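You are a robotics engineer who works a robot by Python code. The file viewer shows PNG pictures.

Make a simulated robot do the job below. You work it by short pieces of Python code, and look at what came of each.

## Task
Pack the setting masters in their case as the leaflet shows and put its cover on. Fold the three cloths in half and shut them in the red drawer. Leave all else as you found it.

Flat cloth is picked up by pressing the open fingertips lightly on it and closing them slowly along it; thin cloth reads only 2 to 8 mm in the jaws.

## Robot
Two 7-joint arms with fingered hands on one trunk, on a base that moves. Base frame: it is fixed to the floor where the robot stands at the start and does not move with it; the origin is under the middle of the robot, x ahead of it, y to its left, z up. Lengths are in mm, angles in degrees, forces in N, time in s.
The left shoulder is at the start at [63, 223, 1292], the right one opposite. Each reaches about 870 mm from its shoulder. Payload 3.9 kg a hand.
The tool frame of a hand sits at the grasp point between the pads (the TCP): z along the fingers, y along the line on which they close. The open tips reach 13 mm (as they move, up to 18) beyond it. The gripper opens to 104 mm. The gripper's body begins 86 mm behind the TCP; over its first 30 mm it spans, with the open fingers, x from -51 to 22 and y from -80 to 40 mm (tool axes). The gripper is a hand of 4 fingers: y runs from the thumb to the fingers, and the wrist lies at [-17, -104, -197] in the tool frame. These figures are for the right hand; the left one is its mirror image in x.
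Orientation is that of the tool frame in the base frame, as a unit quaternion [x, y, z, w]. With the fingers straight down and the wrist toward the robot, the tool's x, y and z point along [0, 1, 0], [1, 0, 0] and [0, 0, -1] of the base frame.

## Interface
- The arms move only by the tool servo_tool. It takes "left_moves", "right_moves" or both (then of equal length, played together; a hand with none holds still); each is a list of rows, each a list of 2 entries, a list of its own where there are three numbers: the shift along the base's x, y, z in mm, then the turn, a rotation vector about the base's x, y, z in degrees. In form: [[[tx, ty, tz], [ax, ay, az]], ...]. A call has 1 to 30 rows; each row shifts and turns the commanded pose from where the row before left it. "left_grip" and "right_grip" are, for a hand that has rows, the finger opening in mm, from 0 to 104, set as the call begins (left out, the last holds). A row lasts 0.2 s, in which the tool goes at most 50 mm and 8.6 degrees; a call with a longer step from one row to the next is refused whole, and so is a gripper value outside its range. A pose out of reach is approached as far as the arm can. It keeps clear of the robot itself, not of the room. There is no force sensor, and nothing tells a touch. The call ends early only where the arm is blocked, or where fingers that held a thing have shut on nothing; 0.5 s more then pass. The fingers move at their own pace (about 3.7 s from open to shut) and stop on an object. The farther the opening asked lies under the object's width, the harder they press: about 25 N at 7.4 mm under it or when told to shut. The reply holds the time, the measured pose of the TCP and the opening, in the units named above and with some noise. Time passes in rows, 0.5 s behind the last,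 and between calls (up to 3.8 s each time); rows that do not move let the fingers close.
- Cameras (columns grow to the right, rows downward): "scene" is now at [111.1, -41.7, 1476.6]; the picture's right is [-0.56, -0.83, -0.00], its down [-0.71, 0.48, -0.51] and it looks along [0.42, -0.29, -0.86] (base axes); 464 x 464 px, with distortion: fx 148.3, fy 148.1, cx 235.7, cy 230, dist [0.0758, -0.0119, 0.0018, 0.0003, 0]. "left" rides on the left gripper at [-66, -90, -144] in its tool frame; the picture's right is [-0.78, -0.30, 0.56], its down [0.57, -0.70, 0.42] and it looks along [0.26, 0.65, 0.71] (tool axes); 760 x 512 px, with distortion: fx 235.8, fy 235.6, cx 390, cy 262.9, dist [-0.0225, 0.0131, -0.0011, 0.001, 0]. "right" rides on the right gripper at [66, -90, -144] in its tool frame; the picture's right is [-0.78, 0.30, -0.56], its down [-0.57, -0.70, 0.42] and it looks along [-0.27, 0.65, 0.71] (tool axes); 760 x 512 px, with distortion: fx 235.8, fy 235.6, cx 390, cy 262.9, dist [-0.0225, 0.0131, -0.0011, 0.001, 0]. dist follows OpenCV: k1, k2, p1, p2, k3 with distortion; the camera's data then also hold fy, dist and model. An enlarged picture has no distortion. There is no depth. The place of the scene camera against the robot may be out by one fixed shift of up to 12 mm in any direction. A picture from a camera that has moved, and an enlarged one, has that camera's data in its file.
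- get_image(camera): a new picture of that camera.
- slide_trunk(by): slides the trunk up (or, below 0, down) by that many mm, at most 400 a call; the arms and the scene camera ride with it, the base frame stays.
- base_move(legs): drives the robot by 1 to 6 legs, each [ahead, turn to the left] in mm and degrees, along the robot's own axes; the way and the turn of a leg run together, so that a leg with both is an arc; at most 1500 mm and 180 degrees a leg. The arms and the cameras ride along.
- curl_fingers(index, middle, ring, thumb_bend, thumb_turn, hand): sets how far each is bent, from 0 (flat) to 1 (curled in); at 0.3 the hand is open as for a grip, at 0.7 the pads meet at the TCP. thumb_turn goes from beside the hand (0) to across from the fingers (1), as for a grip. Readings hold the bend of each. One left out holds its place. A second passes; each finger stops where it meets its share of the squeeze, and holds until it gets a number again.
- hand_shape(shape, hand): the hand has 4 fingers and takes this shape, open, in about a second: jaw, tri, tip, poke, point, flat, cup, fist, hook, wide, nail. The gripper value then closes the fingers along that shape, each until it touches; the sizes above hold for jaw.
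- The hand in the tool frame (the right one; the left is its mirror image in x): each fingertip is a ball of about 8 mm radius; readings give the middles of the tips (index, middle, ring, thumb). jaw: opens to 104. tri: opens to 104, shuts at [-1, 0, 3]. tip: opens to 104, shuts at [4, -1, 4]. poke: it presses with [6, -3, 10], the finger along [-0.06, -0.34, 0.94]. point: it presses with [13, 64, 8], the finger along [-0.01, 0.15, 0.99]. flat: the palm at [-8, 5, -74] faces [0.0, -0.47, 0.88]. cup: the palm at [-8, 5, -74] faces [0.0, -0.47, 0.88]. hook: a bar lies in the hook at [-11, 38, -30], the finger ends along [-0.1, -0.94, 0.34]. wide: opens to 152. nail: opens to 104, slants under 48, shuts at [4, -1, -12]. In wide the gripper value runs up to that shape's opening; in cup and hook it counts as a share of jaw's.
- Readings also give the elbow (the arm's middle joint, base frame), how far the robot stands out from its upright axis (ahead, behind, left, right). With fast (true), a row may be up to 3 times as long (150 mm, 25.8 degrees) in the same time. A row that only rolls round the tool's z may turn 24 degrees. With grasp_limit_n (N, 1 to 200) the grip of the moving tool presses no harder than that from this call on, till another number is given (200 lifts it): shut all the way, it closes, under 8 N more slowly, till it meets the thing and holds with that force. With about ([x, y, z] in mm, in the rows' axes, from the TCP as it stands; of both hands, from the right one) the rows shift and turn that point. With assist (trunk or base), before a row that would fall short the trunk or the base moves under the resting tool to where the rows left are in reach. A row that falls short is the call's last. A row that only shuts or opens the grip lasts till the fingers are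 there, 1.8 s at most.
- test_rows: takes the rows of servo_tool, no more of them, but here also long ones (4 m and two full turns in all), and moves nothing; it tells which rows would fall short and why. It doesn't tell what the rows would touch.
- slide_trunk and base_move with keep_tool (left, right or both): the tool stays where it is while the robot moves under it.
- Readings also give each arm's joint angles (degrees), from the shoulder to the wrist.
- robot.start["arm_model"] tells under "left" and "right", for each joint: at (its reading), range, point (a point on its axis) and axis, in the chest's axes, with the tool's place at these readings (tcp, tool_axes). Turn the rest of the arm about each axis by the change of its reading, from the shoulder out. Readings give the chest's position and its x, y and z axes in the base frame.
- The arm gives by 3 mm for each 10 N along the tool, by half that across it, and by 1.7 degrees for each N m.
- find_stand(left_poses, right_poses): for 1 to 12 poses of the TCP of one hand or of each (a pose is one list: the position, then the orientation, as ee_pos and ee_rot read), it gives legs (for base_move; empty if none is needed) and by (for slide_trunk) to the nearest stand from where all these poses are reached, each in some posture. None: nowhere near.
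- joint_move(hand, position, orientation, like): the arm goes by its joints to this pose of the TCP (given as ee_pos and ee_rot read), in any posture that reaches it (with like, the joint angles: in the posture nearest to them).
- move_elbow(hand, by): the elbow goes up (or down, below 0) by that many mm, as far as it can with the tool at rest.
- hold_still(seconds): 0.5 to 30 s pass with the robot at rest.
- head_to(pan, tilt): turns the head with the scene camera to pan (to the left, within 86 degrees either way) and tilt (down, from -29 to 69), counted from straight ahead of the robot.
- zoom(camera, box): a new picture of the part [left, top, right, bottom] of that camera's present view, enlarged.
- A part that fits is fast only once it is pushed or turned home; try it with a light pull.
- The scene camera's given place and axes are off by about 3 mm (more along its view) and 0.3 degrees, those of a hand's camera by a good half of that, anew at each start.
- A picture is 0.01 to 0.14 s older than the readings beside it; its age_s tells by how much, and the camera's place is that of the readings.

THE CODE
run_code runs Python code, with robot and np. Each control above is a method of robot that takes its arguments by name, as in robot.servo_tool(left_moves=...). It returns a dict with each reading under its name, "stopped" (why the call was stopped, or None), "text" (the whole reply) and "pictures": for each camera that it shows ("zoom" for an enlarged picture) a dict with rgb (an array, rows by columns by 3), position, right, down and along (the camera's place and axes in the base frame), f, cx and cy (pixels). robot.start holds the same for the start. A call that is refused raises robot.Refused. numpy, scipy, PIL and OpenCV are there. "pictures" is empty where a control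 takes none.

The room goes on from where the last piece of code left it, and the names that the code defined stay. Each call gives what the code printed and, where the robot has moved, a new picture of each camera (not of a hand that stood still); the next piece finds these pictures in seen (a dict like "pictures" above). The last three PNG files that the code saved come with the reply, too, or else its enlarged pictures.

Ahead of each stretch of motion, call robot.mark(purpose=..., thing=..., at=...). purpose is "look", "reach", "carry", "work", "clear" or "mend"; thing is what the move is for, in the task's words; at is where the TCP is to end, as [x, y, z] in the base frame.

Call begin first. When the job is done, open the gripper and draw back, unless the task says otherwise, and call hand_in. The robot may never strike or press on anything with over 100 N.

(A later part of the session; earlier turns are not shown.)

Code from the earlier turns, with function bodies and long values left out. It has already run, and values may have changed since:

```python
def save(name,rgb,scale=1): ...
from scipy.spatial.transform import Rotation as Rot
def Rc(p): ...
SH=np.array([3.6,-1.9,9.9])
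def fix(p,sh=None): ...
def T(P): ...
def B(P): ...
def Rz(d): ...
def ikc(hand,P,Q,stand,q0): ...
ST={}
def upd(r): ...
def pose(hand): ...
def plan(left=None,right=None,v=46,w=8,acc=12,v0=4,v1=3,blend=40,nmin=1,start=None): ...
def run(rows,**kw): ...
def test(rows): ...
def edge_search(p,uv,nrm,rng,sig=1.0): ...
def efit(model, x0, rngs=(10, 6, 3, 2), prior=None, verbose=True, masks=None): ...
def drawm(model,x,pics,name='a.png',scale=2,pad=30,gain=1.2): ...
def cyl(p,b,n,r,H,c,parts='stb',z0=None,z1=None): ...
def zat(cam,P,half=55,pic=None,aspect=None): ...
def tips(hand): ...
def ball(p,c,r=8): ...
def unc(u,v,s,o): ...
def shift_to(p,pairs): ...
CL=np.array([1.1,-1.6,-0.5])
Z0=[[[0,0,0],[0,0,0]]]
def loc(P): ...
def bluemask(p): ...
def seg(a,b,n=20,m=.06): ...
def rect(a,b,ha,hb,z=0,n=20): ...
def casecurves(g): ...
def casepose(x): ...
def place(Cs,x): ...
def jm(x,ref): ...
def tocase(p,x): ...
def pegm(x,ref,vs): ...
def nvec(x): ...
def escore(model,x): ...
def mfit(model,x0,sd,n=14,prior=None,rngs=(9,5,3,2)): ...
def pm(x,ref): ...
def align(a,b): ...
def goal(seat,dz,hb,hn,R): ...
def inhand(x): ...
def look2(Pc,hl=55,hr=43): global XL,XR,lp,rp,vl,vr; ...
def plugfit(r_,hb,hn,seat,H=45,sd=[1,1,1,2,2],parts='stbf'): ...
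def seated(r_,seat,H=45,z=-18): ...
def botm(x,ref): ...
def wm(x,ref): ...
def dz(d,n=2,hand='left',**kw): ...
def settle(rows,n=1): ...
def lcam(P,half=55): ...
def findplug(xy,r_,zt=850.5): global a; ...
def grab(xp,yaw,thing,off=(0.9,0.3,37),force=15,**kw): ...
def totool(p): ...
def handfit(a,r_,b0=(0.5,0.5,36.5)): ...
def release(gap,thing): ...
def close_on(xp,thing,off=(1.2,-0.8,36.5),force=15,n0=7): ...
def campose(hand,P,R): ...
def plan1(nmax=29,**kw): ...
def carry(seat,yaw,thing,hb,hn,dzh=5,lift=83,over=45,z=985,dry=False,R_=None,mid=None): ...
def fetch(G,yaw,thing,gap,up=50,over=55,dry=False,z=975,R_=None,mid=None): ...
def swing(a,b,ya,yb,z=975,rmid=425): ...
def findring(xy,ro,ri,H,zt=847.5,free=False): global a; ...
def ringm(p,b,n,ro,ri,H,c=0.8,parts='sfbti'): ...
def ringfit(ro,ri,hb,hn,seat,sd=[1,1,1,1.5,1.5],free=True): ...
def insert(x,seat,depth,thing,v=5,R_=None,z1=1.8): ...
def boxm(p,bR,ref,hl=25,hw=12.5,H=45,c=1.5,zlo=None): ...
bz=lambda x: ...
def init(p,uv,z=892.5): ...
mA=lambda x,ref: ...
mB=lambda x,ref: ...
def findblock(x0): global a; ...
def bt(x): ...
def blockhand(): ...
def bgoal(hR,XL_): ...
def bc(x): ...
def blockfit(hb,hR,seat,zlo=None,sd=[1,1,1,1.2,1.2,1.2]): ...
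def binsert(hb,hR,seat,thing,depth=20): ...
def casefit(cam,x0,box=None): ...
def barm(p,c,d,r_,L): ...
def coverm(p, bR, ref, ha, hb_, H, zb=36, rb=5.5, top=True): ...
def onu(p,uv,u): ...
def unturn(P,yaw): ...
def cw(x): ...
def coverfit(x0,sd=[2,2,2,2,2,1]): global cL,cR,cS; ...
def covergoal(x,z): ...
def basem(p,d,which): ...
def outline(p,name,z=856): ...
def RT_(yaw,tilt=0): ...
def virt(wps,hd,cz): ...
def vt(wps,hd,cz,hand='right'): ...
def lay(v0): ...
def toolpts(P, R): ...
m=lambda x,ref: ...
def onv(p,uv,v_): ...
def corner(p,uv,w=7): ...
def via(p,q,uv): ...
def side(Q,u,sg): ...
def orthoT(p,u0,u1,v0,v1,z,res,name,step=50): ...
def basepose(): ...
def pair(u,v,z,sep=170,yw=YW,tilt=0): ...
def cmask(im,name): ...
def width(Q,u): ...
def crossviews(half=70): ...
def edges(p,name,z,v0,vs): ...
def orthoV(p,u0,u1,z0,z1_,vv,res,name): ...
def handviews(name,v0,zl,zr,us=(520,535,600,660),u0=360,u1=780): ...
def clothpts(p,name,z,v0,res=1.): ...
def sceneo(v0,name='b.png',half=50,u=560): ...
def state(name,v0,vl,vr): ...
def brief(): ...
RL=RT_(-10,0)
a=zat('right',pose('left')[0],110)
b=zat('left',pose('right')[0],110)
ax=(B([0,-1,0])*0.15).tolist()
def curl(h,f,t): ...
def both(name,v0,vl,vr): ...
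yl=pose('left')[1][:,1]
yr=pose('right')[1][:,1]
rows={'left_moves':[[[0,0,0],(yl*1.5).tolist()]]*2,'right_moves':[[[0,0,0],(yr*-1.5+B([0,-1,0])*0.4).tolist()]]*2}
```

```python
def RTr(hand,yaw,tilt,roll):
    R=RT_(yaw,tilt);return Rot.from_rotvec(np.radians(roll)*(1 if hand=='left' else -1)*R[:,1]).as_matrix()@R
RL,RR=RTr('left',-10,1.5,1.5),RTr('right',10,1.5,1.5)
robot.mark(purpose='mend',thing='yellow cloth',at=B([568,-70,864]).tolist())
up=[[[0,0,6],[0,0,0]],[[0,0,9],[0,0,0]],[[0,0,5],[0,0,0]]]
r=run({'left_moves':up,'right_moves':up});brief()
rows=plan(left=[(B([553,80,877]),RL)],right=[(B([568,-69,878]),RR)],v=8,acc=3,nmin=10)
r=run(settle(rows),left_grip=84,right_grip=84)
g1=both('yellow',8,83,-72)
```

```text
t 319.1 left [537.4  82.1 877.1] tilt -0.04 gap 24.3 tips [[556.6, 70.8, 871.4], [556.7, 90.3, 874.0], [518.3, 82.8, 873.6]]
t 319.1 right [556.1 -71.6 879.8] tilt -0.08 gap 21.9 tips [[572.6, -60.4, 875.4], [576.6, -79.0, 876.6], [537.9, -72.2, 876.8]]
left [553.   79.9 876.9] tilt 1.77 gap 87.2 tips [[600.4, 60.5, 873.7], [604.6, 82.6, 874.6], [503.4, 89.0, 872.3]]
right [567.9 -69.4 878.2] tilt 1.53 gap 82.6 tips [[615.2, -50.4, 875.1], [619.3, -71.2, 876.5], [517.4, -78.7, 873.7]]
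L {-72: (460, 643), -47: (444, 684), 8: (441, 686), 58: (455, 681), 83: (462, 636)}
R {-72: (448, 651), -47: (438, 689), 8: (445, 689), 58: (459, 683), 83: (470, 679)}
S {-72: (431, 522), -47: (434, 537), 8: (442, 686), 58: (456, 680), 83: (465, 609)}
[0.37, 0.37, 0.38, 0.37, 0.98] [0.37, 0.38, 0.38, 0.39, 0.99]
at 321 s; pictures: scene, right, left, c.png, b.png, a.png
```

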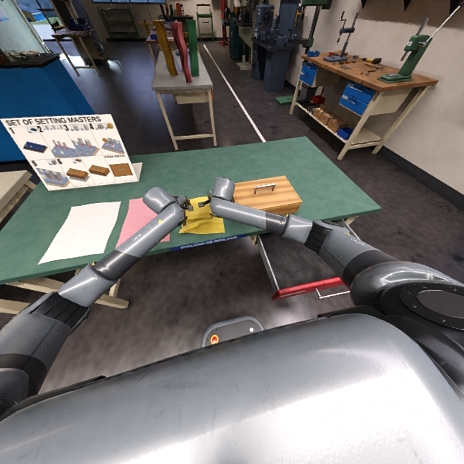

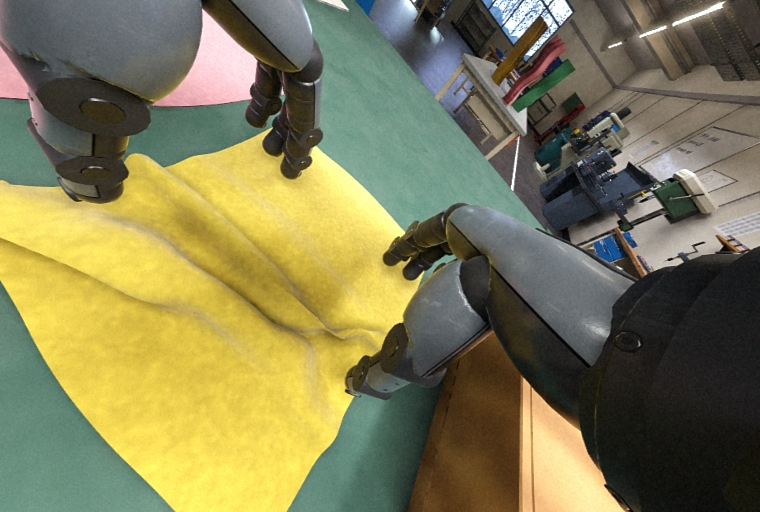

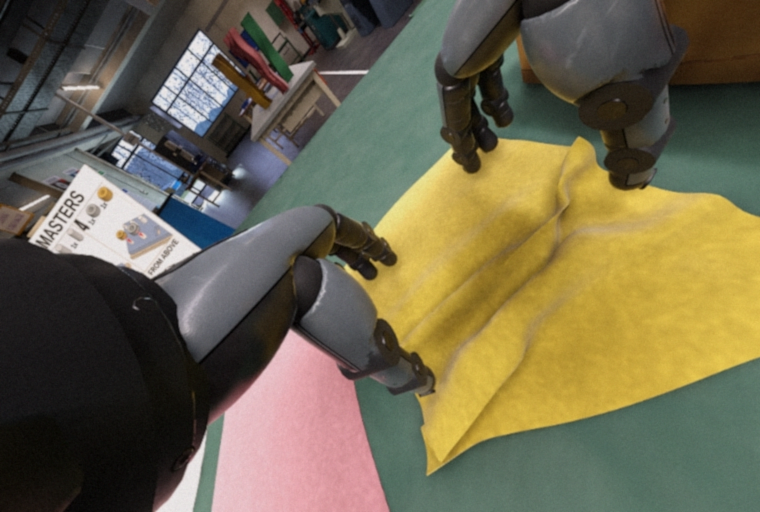

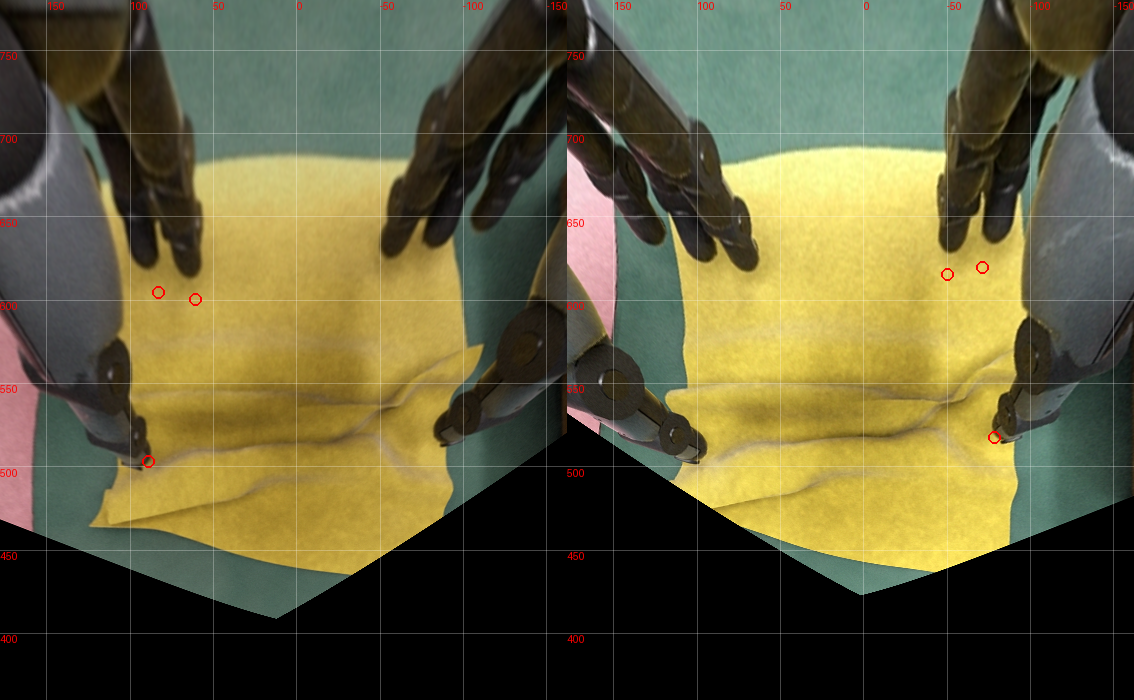

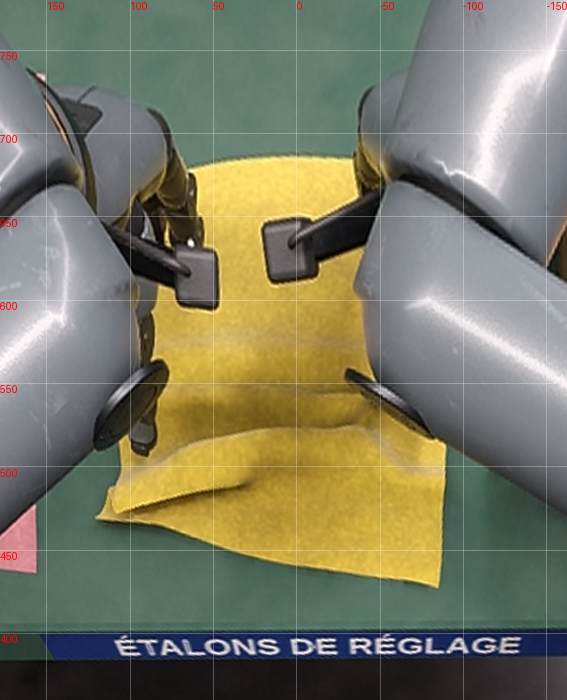

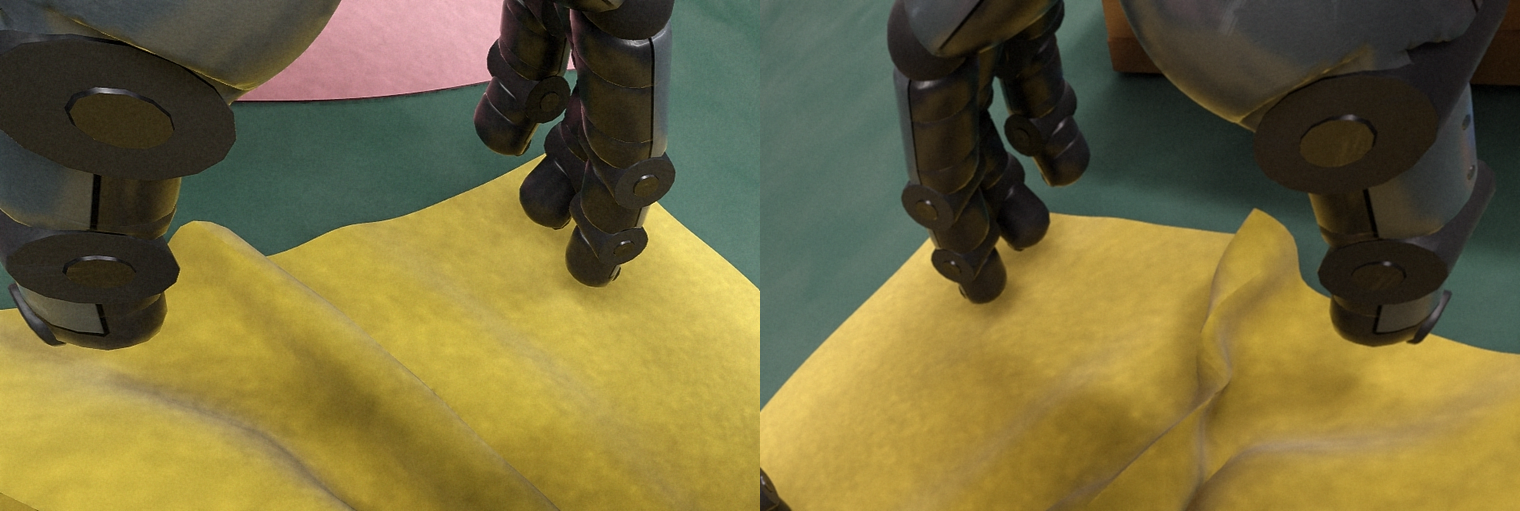

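```python
rows=plan(left=[(B([553,80,866]),RL)],right=[(B([576,-69,878]),RR,6),(B([576.5,-69,867.7]),RR)],v=8,acc=4,v1=4)
for k in rows: rows[k]+=[[[0,0,-3],[0,0,0]],[[0,0,-2],[0,0,0]],[[0,0,-0.9],[0,0,0]]]
r=run(rows);brief()
r=curl('right',.6,.56);r=curl('left',.6,.56)
g1=both('yellow',8,83,-72)
```

```text
t 322.7 left [553.   80.1 862.2] tilt 1.43 gap 86.9 tips [[600.3, 60.8, 858.6], [604.5, 82.9, 859.7], [503.3, 89.2, 857.9]]
t 322.7 right [576.4 -68.8 863.8] tilt 1.53 gap 82.6 tips [[623.7, -49.9, 860.7], [627.8, -70.6, 862.1], [526.6, -78.2, 860.0]]
left [553.3  79.4 861.6] tilt 1.43 gap 16.5 tips [[573.6, 66.6, 858.0], [575.9, 87.2, 858.5], [543.3, 74.9, 861.0]]
right [573.9 -69.1 865.2] tilt 1.26 gap 41.0 tips [[593.4, -56.4, 861.9], [595.9, -76.8, 862.2], [538.9, -73.0, 861.3]]
L {-72: (465, 594), -47: (449, 682), 8: (444, 684), 58: (456, 681), 83: (462, 594)}
R {-72: (457, 601), -47: (448, 686), 8: (448, 688), 58: (464, 685), 83: (480, 676)}
S {-72: (439, 518), -47: (440, 683), 8: (445, 684), 58: (457, 680), 83: (465, 518)}
[0.59, 0.6, 0.6, 0.63, 0.98] [0.6, 0.6, 0.6, 0.51, 0.99]
at 326 s; pictures: scene, right, left, c.png, b.png, a.png
```

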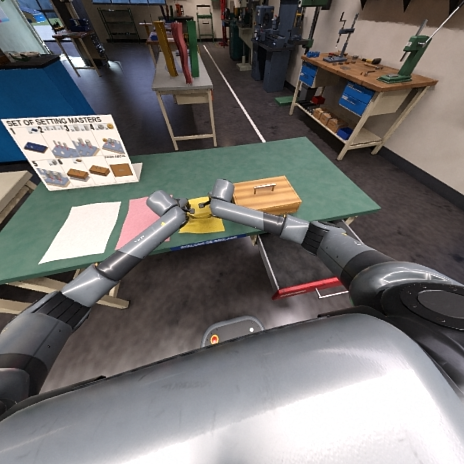

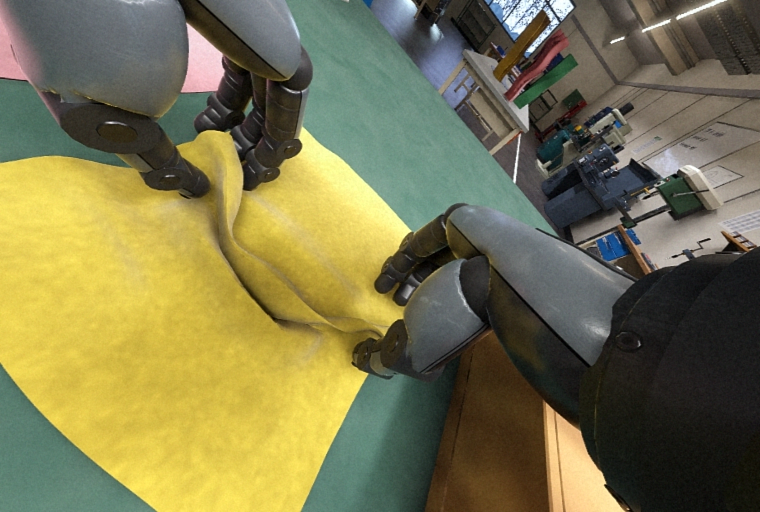

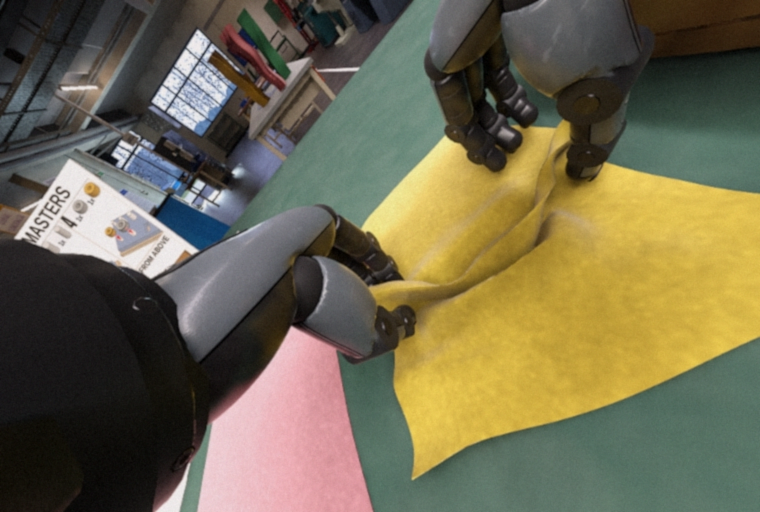

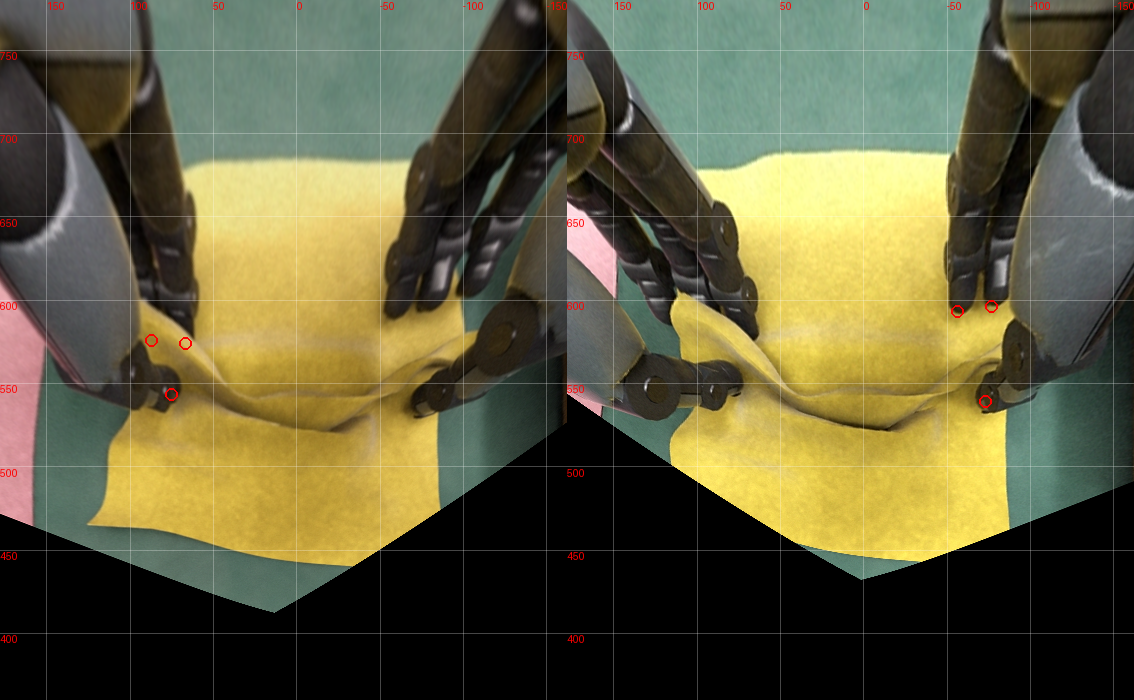

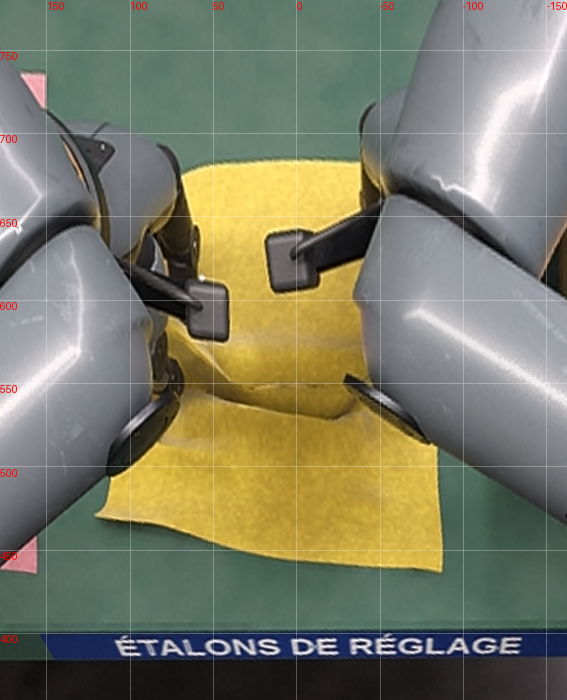

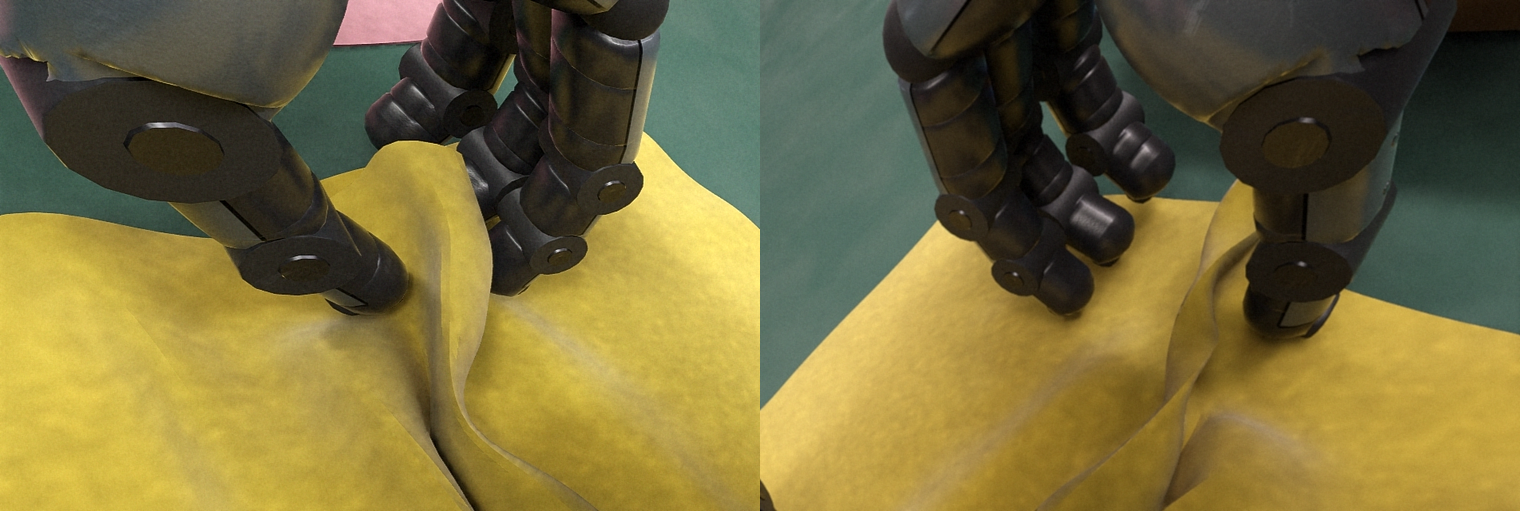

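```python
gl,gr,zs=g1
z1=zat('right',B([525,105,860]),150,pic=gr);save('a.png',z1['rgb'],1.4)
orthoV(z1,440,700,825,905,108,0.2,'b.png')
z3=zat('scene',B([520,90,855]),24);save('c.png',z3['rgb'],1.5)
```

```text
at 326 s; pictures: a.png, b.png, c.png
```

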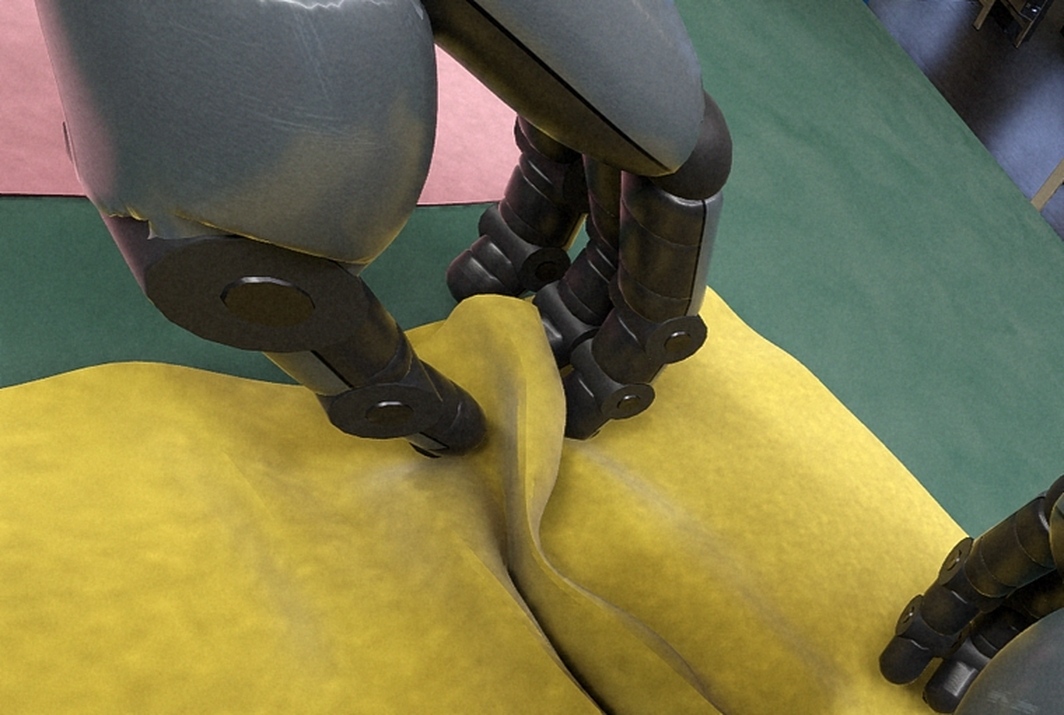

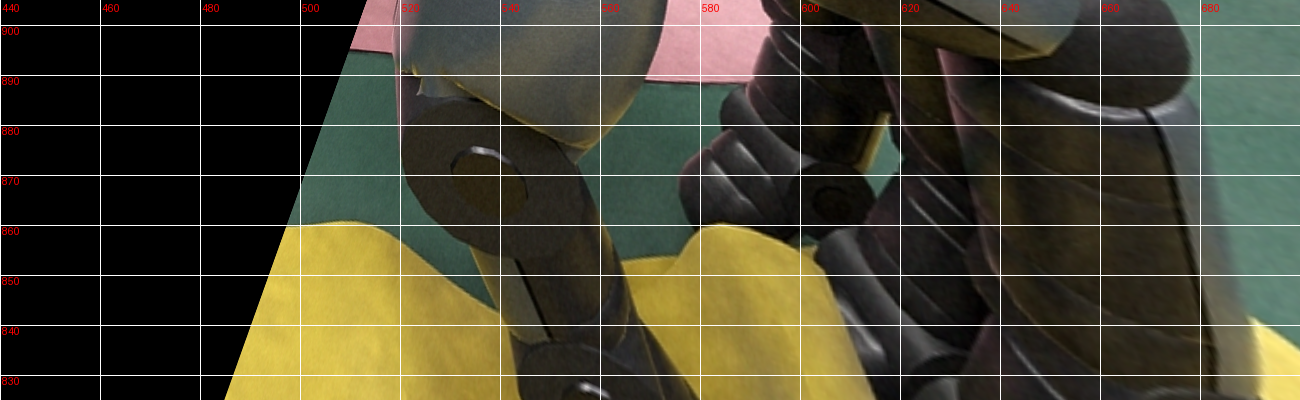

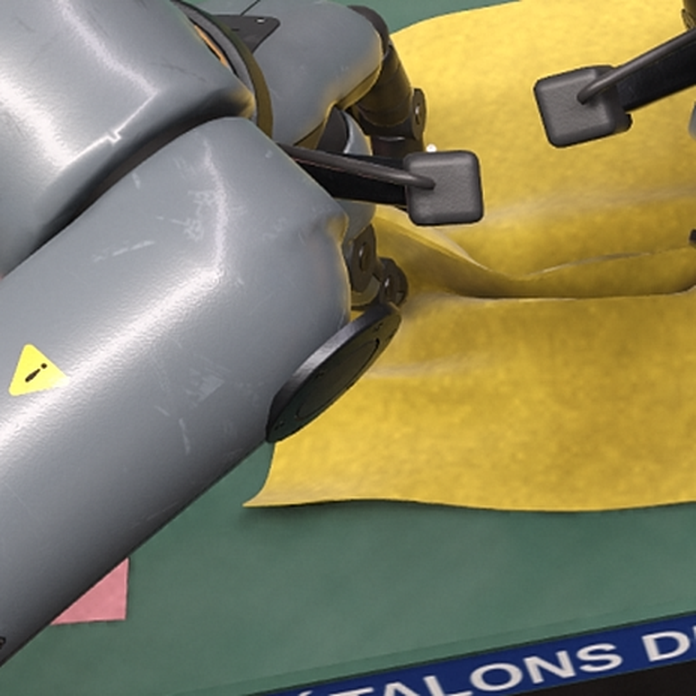

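```python
rows={'left_moves':[[B([4,1,0.2]).tolist(),[0,0,0]]]*2,'right_moves':[[B([-2.5,0,0.6]).tolist(),[0,0,0]]]*2}
r=run(rows)
r=curl('right',.68,.68);r=curl('left',.68,.68);brief()
r=upd(robot.servo_tool(left_moves=Z0*4,right_moves=Z0*4,left_grip=0,right_grip=0))
g1=both('yellow',8,83,-72)
```

```text
t 328.8 left [562.1  82.2 862.3] tilt 1.60 gap 5.1 tips [[571.0, 72.2, 858.4], [574.1, 91.3, 858.9], [552.2, 77.1, 859.6]]
t 328.8 right [569.3 -68.9 865.7] tilt 1.52 gap 13.0 tips [[579.1, -59.4, 861.8], [582.1, -79.0, 861.4], [552.1, -67.4, 860.8]]
left [561.5  81.4 863. ] tilt 1.60 gap 0.0 tips [[567.2, 74.1, 857.7], [566.5, 92.1, 859.2], [555.1, 82.6, 858.5]]
right [569.8 -68.8 864.1] tilt 1.68 gap 0.0 tips [[570.1, -60.9, 859.6], [573.1, -78.7, 860.2], [559.8, -71.2, 860.4]]
L {-72: (474, 676), -47: (458, 677), 8: (456, 682), 58: (463, 679), 83: (467, 583)}
R {-72: (461, 555), -47: (460, 681), 8: (460, 687), 58: (468, 683), 83: (477, 679)}
S {-72: (459, 508), -47: (457, 523), 8: (458, 543), 58: (466, 554), 83: (471, 536)}
[0.67, 0.71, 0.72, 0.7, 1.0] [0.71, 0.72, 0.72, 0.68, 1.0]
at 339 s; pictures: scene, right, left, c.png, b.png, a.png
```

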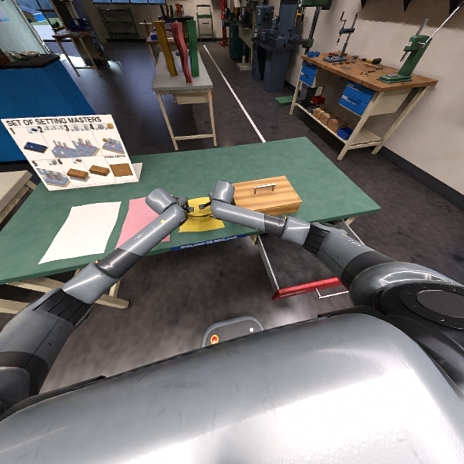

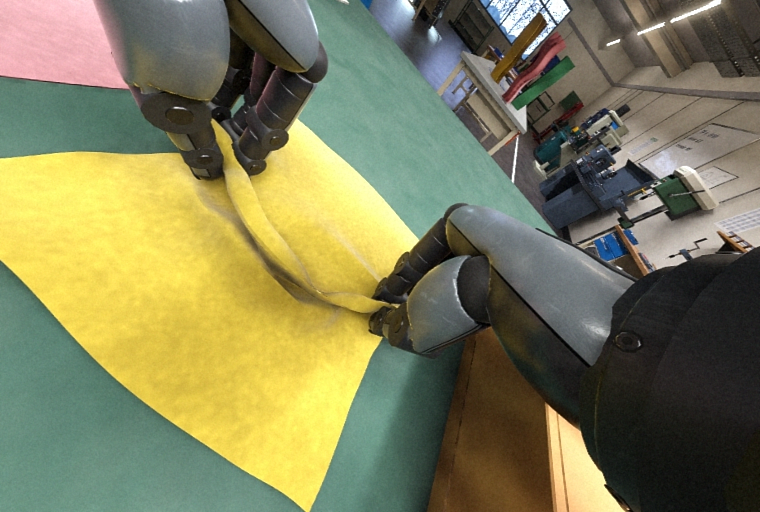

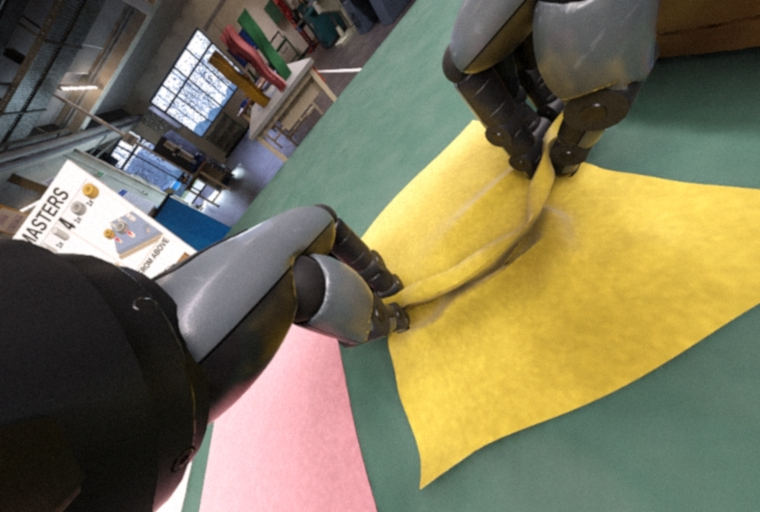

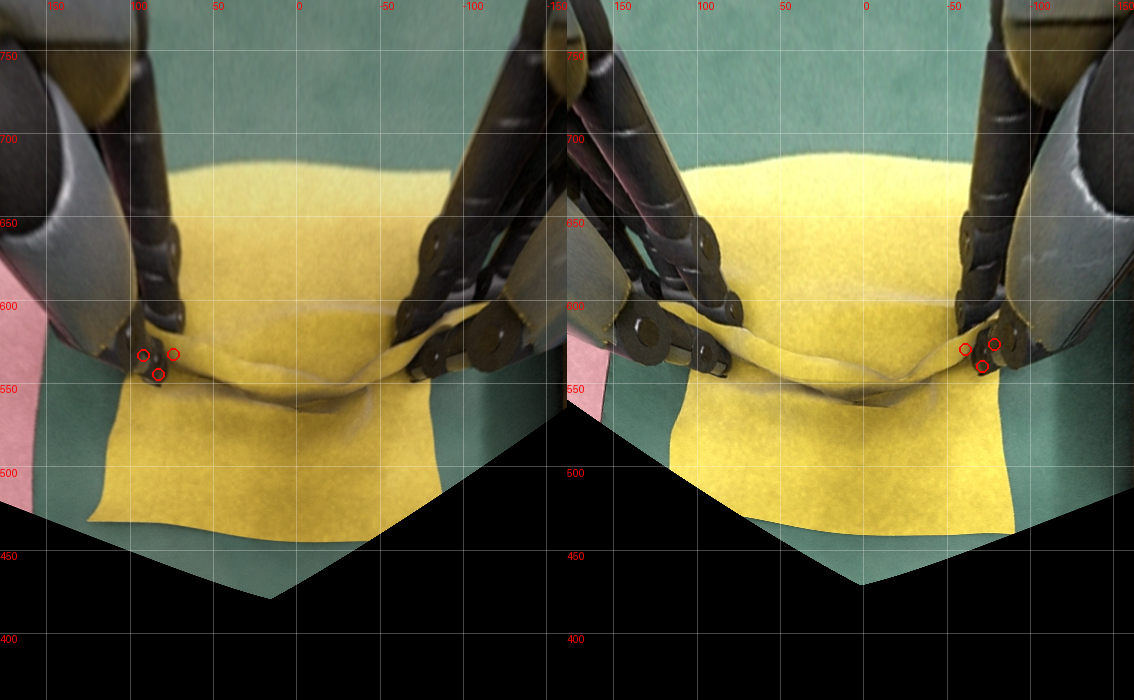

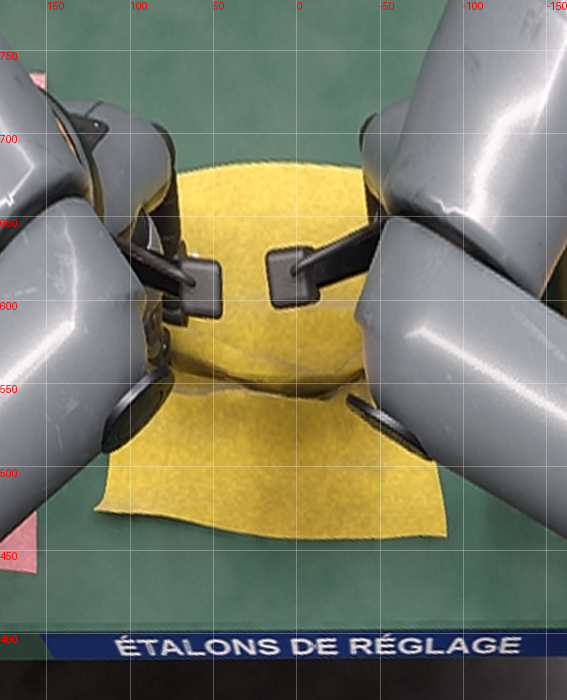

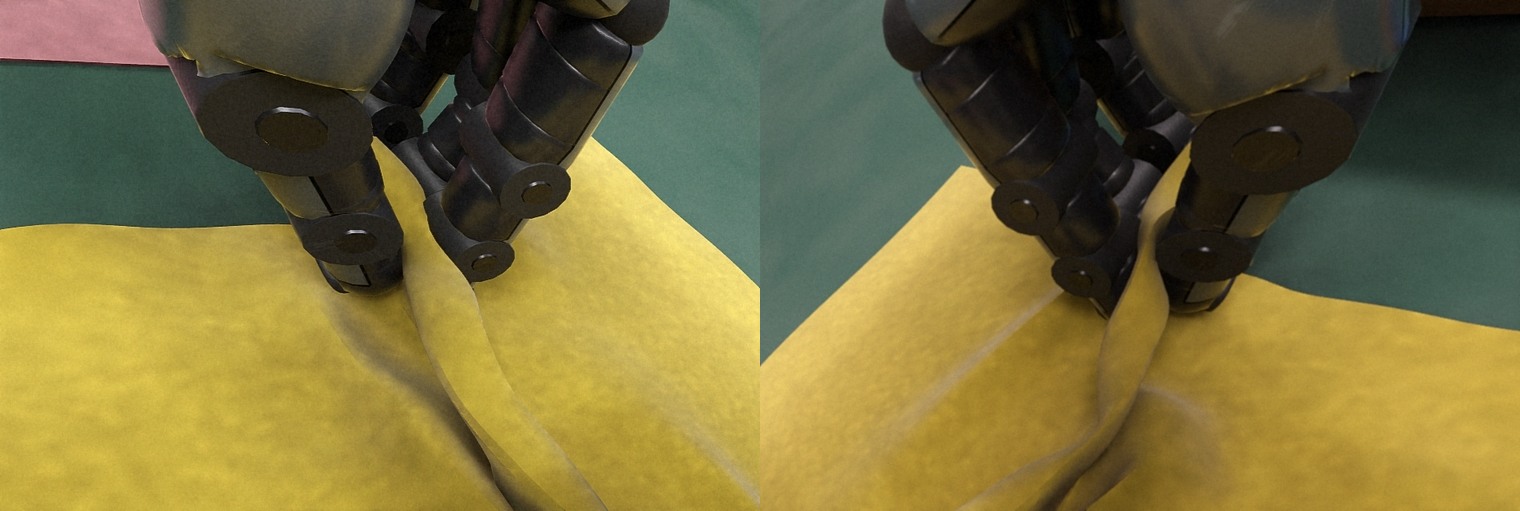

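```python
print(ST['chest position'],ST['trunk travel left (down, up)'],ST['stands out'],ST['robot x, y, heading'],basepose())
```

```text
[-79.9, -47.7, 1216.4] [-669.0, 271.0] [700.0, 240.0, 430.0, 380.0] [-75.8, -47.1, 8.5] [-85.9 -35.7   0.2]
at 339 s; pictures: none, as the robot has not moved
```

```python
def pair2(u,v,z,sep=168,yaw=0,yw=10,tilt=0):
    d=Rz(yaw)@np.array([0,sep/2,0]);c=np.array([u,v,z],float)
    return (B(c+d),RT_(yaw-yw,tilt)),(B(c-d),RT_(yaw+yw,tilt))
def chk(stand,seq,q=None):
    u,v,hd,cz=stand;b=B([u,v,0]);q=q or {h:ST[h+'_joint angles'] for h in('left','right')}
    for s in seq:
        L_,R_=pair2(*s);o=[]
        for h,w in(('left',L_),('right',R_)):
            e,q[h],el=ikc(h,w[0],w[1],(b[0],b[1],hd+8.3,cz),q[h]);o.append(f"{h[0]} err {e:.1f} q {np.round(q[h]).astype(int).tolist()} el {T(el).round().astype(int).tolist()}")
        print(s,*o)
for hd in(-45,-52):
    print(hd);chk((-86,-36,hd,1216),[(-86+500*np.cos(np.radians(hd)),-36+500*np.sin(np.radians(hd)),1010,168,hd),(215,-408,950),(190,-408,800),(300,-408,700),(320,-408,800),(270,-408,950)])
print();chk((-86,-36,0,1216),[(563,6,900),(480,-15,1010),(414,-36,1010)])
```

```text
-45
(np.float64(267.5533905932738), np.float64(-389.5533905932737), 1010, 168, -45) l err 0.0 q [31, 40, -38, 133, 27, -97, 54] el [355, 62, 1037] r err 0.0 q [33, 44, -40, 134, 29, -95, 56] el [-189, -487, 1051]
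(215, -408, 950) l err 0.0 q [4, -12, -50, 113, -47, -114, 63] el [89, -15, 941] r err 0.0 q [27, 47, -29, 120, 60, -72, -2] el [-221, -483, 1049]
(190, -408, 800) l err 0.0 q [-6, -4, -54, 100, -44, -96, 81] el [81, 48, 929] r err 0.0 q [16, 44, -37, 110, 52, -56, -12] el [-251, -444, 1012]
(300, -408, 700) l err 0.0 q [1, 3, -43, 85, -34, -78, 84] el [136, 48, 927] r err 0.0 q [31, 22, -46, 72, 51, -44, -21] el [-121, -421, 993]
(320, -408, 800) l err 0.0 q [3, 2, -39, 100, -32, -90, 72] el [143, 40, 928] r err 0.0 q [35, 26, -43, 85, 50, -56, -13] el [-121, -443, 1012]
(270, -408, 950) l err 0.0 q [8, -9, -41, 114, -41, -112, 59] el [116, -20, 940] r err 0.0 q [35, 38, -33, 109, 57, -74, -3] el [-163, -480, 1042]
-52
(np.float64(221.83073766282916), np.float64(-430.005376803361), 1010, 168, -52) l err 0.0 q [31, 40, -38, 133, 27, -97, 54] el [363, 7, 1037] r err 0.0 q [33, 44, -40, 134, 29, -95, 56] el [-243, -471, 1051]
(215, -408, 950) l err 0.0 q [0, -11, -46, 118, -50, -114, 61] el [85, -19, 937] r err 0.0 q [36, 39, -36, 113, 60, -73, -5] el [-218, -471, 1047]
(190, -408, 800) l err 0.0 q [-11, -4, -49, 104, -47, -95, 81] el [80, 48, 930] r err 0.0 q [24, 37, -44, 104, 52, -57, -15] el [-249, -432, 1007]
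(300, -408, 700) l err 0.0 q [-5, 4, -37, 90, -36, -78, 84] el [135, 48, 925] r err 0.0 q [38, 14, -52, 62, 55, -43, -25] el [-113, -407, 1005]
(320, -408, 800) l err 0.0 q [-3, 3, -33, 105, -34, -90, 72] el [141, 39, 926] r err 0.0 q [42, 19, -49, 76, 53, -55, -15] el [-117, -430, 1023]
(270, -408, 950) l err 0.0 q [4, -9, -36, 119, -45, -111, 57] el [109, -25, 935] r err 0.0 q [42, 31, -39, 103, 57, -73, -5] el [-164, -469, 1050]

(563, 6, 900) l err 0.0 q [37, 38, -43, 97, 29, -69, 42] el [181, 326, 1045] r err 0.0 q [46, 31, -53, 92, 27, -70, 52] el [216, -358, 1057]
(480, -15, 1010) l err 0.0 q [37, 42, -36, 122, 33, -89, 49] el [176, 347, 1059] r err 0.0 q [43, 41, -44, 120, 33, -89, 55] el [201, -404, 1074]
(414, -36, 1010) l err 0.0 q [32, 42, -39, 134, 28, -96, 55] el [158, 350, 1042] r err 0.0 q [34, 45, -41, 134, 30, -94, 58] el [162, -433, 1057]
at 339 s; pictures: none, as the robot has not moved
```

```python
L1,R1=pair2(563,6,905,156);L2,R2=pair2(555,3,990,164);L3,R3=pair2(430,-30,1005,164)
robot.mark(purpose='work',thing='yellow cloth',at=R3[0].tolist())
rows=plan(left=[(*L1,20),(*L2,35),L3],right=[(*R1,20),(*R2,35),R3],v=28,acc=6,v0=3,v1=3)
test(rows);r=run(settle(rows,1));brief()
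zs=zat('scene',B([430,-30,945]),50);save('b.png',zs['rgb'],1.5)
a=zat('right',B([430,0,950]),200);b=zat('left',B([430,-60,950]),200);save('a.png',np.concatenate([a['rgb'],b['rgb']],1))
```

```text
13 rows: every row is in reach
left fingertips at the last pose, as now bent (base frame): [[423.0, 107.0, 998.0], [421.0, 125.0, 999.0], [419.0, 143.0, 1002.0], [411.0, 115.0, 999.0]]
right fingertips at the last pose, as now bent (base frame): [[442.0, -42.0, 1000.0], [447.0, -60.0, 1000.0], [452.0, -77.0, 1004.0], [433.0, -53.0, 1001.0]]
t 343.9 left [ 430.2   52.7 1001.8] tilt 0.00 gap 0.0 tips [[434.5, 44.4, 996.5], [435.1, 63.3, 997.6], [423.7, 55.9, 997.8]]
t 343.9 right [ 431.2 -112.3 1004.2] tilt -0.16 gap 0.0 tips [[431.2, -104.4, 999.8], [434.4, -122.1, 1000.0], [421.1, -114.7, 1000.8]]
at 344 s; pictures: scene, right, left, b.png, a.png
```

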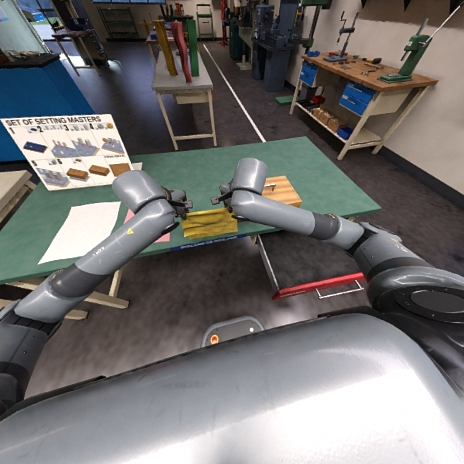

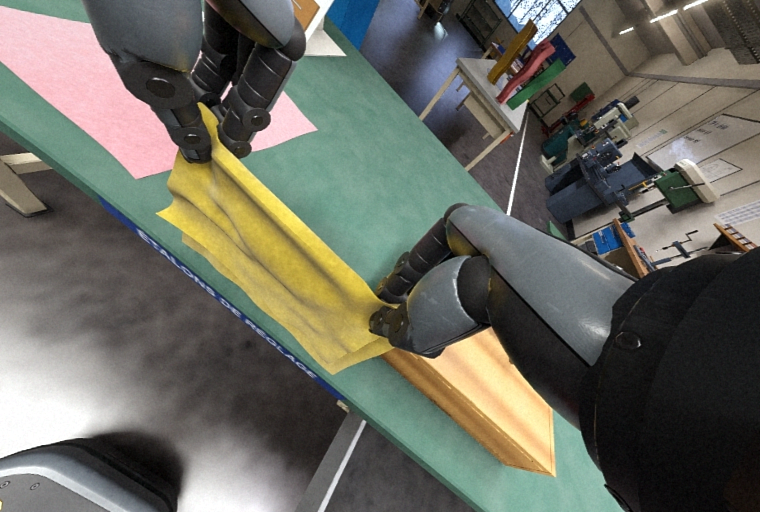

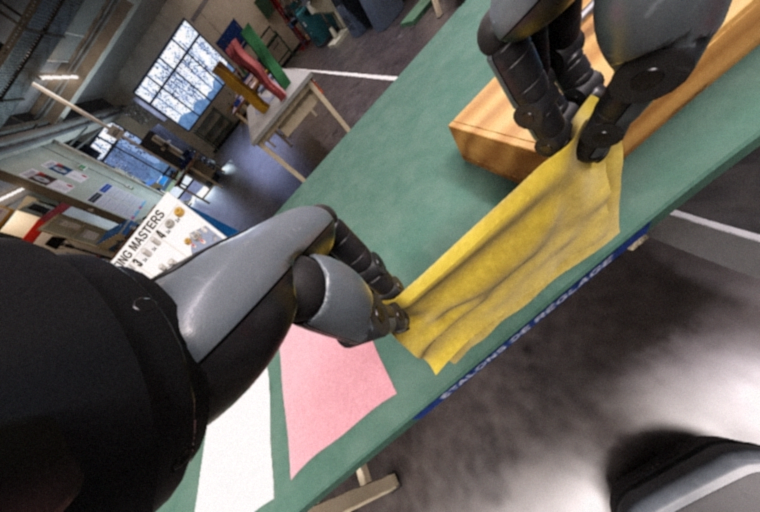

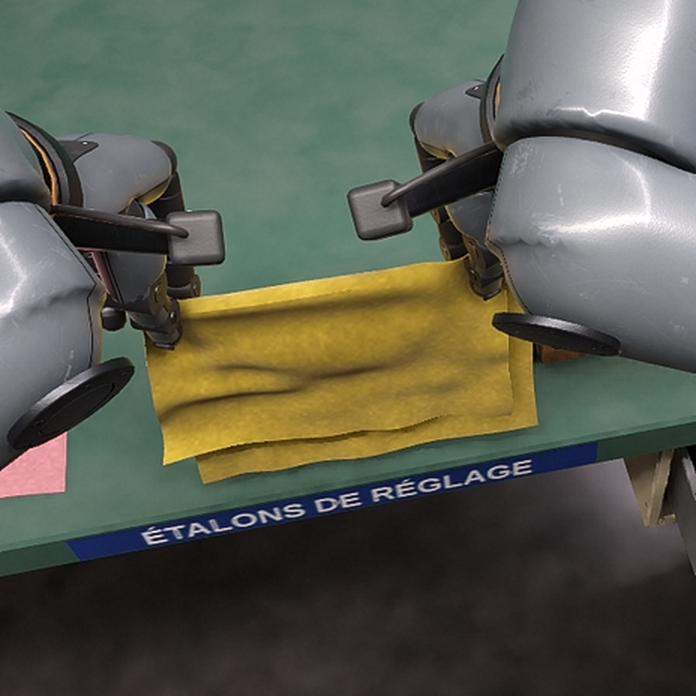

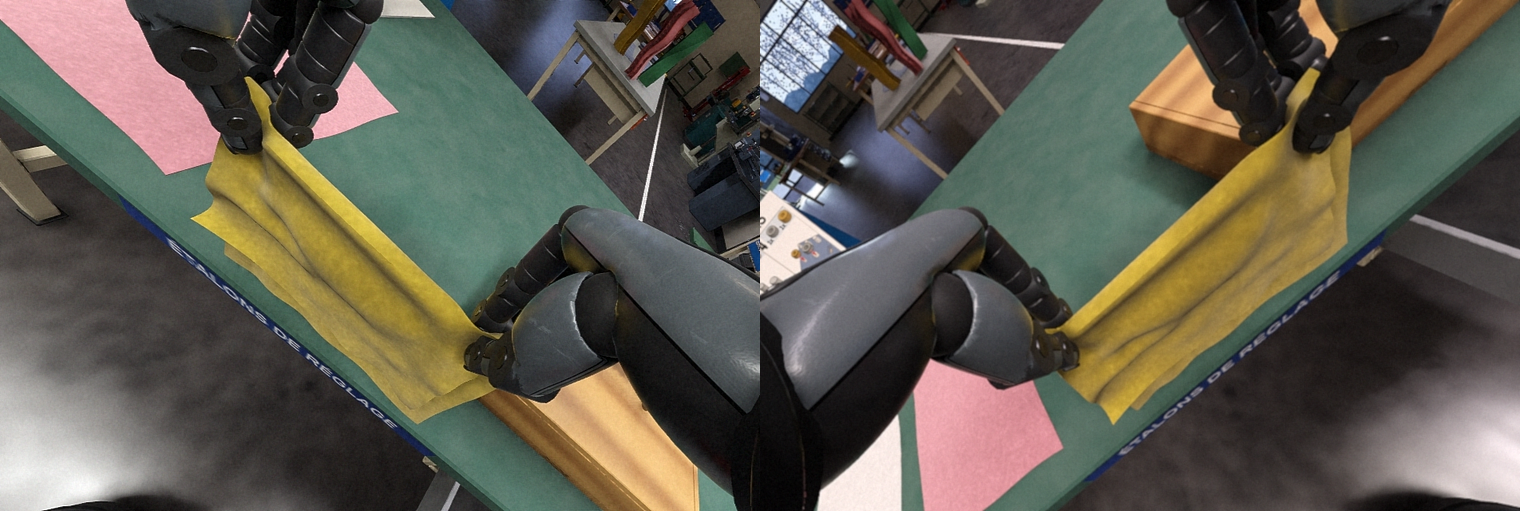

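```python
zf=fix(zs,Rz(ST['robot x, y, heading'][2])@SH);bf=fix(b,pose('left')[1]@CL)
def tr(*obs):
    A=np.zeros((3,3));y=np.zeros(3);rays=[]
    for p,(x_,y_) in obs:
        d=np.array(p['right'])*(x_-p['cx'])/p['f']+np.array(p['down'])*(y_-p['cy'])/p['f']+np.array(p['along']);d/=np.linalg.norm(d);M=np.eye(3)-np.outer(d,d);A+=M;y+=M@np.array(p['position']);rays.append((M,np.array(p['position'])))
    X=np.linalg.solve(A,y);return T(X).round(1),[round(float(np.linalg.norm(M@(X-o))),1) for M,o in rays]
s=lambda x,y:(x/1.5,y/1.5)
print('nearL',tr((zf,s(164,465)),(a,(190,217)),(bf,(1114-760,424))))
print('farL',tr((zf,s(203,484)),(a,(224,256)),(bf,(1138-760,410))))
print('nearR',tr((zf,s(512,413)),(bf,(1334-760,240))))
print('farR',tr((zf,s(538,426)),(a,(421,422)),(bf,(1346-760,244))))
```

```text
nearL (array([405.6,  81. , 909.1]), [0.3, 2.0, 1.9])
farL (array([413.8,  67.7, 868.7]), [0.9, 1.4, 1.7])
nearR (array([ 407. , -125.2,  898.2]), [0.5, 0.5])
farR (array([ 410.5, -142.5,  871.6]), [0.8, 2.2, 2.9])
at 344 s; pictures: none, as the robot has not moved
```

```python
robot.mark(purpose='carry',thing='yellow cloth',at=B([328,-490,697]).tolist())
r=upd(robot.base_move(legs=[[0,-45]]));brief();print(basepose())
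zs=zat('scene',B([280,-430,720]),70);save('b.png',zs['rgb'],1.5)
def laypath(v,zf,u0=200,hang=131,sep=164,yaw=0,extra=10,mid=None):
    zt=zf+hang;ze=zf+14;ue=u0+3+(zt-ze)
    S=[(u0+22,v+5,905,sep,(mid if mid is not None else -18)),(u0,v,zt+18,sep,yaw),(u0+3,v,zt,sep,yaw),(ue,v,ze+2,sep,yaw),(ue+extra,v,ze,sep,yaw)]
    W=[pair2(*s) for s in S];bl=[50,15,8,8,0]
    return [(*w[0],b_) for w,b_ in zip(W,bl)],[(*w[1],b_) for w,b_ in zip(W,bl)]
wl,wr=laypath(-408,681)
rows=plan(left=wl,right=wr,v=26,acc=6,w=6);test(rows)
```

```text
t 347.2 left [ 338.9 -341.  1002. ] tilt 0.04 gap 0.0 tips [[336.0, -349.9, 996.7], [349.9, -337.0, 997.8], [336.6, -334.1, 998.0]]
t 347.2 right [ 222.9 -457.1 1003.2] tilt -0.22 gap 0.0 tips [[230.4, -453.0, 999.4], [218.1, -466.2, 999.0], [215.6, -451.8, 1001.1]]
[-84.8 -35.6 -45.6]
20 rows: every row is in reach
left fingertips at the last pose, as now bent (base frame): [[378.0, -282.0, 691.0], [376.0, -264.0, 692.0], [374.0, -245.0, 695.0], [366.0, -273.0, 692.0]]
right fingertips at the last pose, as now bent (base frame): [[398.0, -430.0, 691.0], [401.0, -448.0, 691.0], [406.0, -465.0, 695.0], [388.0, -440.0, 693.0]]
at 348 s; pictures: scene, right, left, b.png
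```

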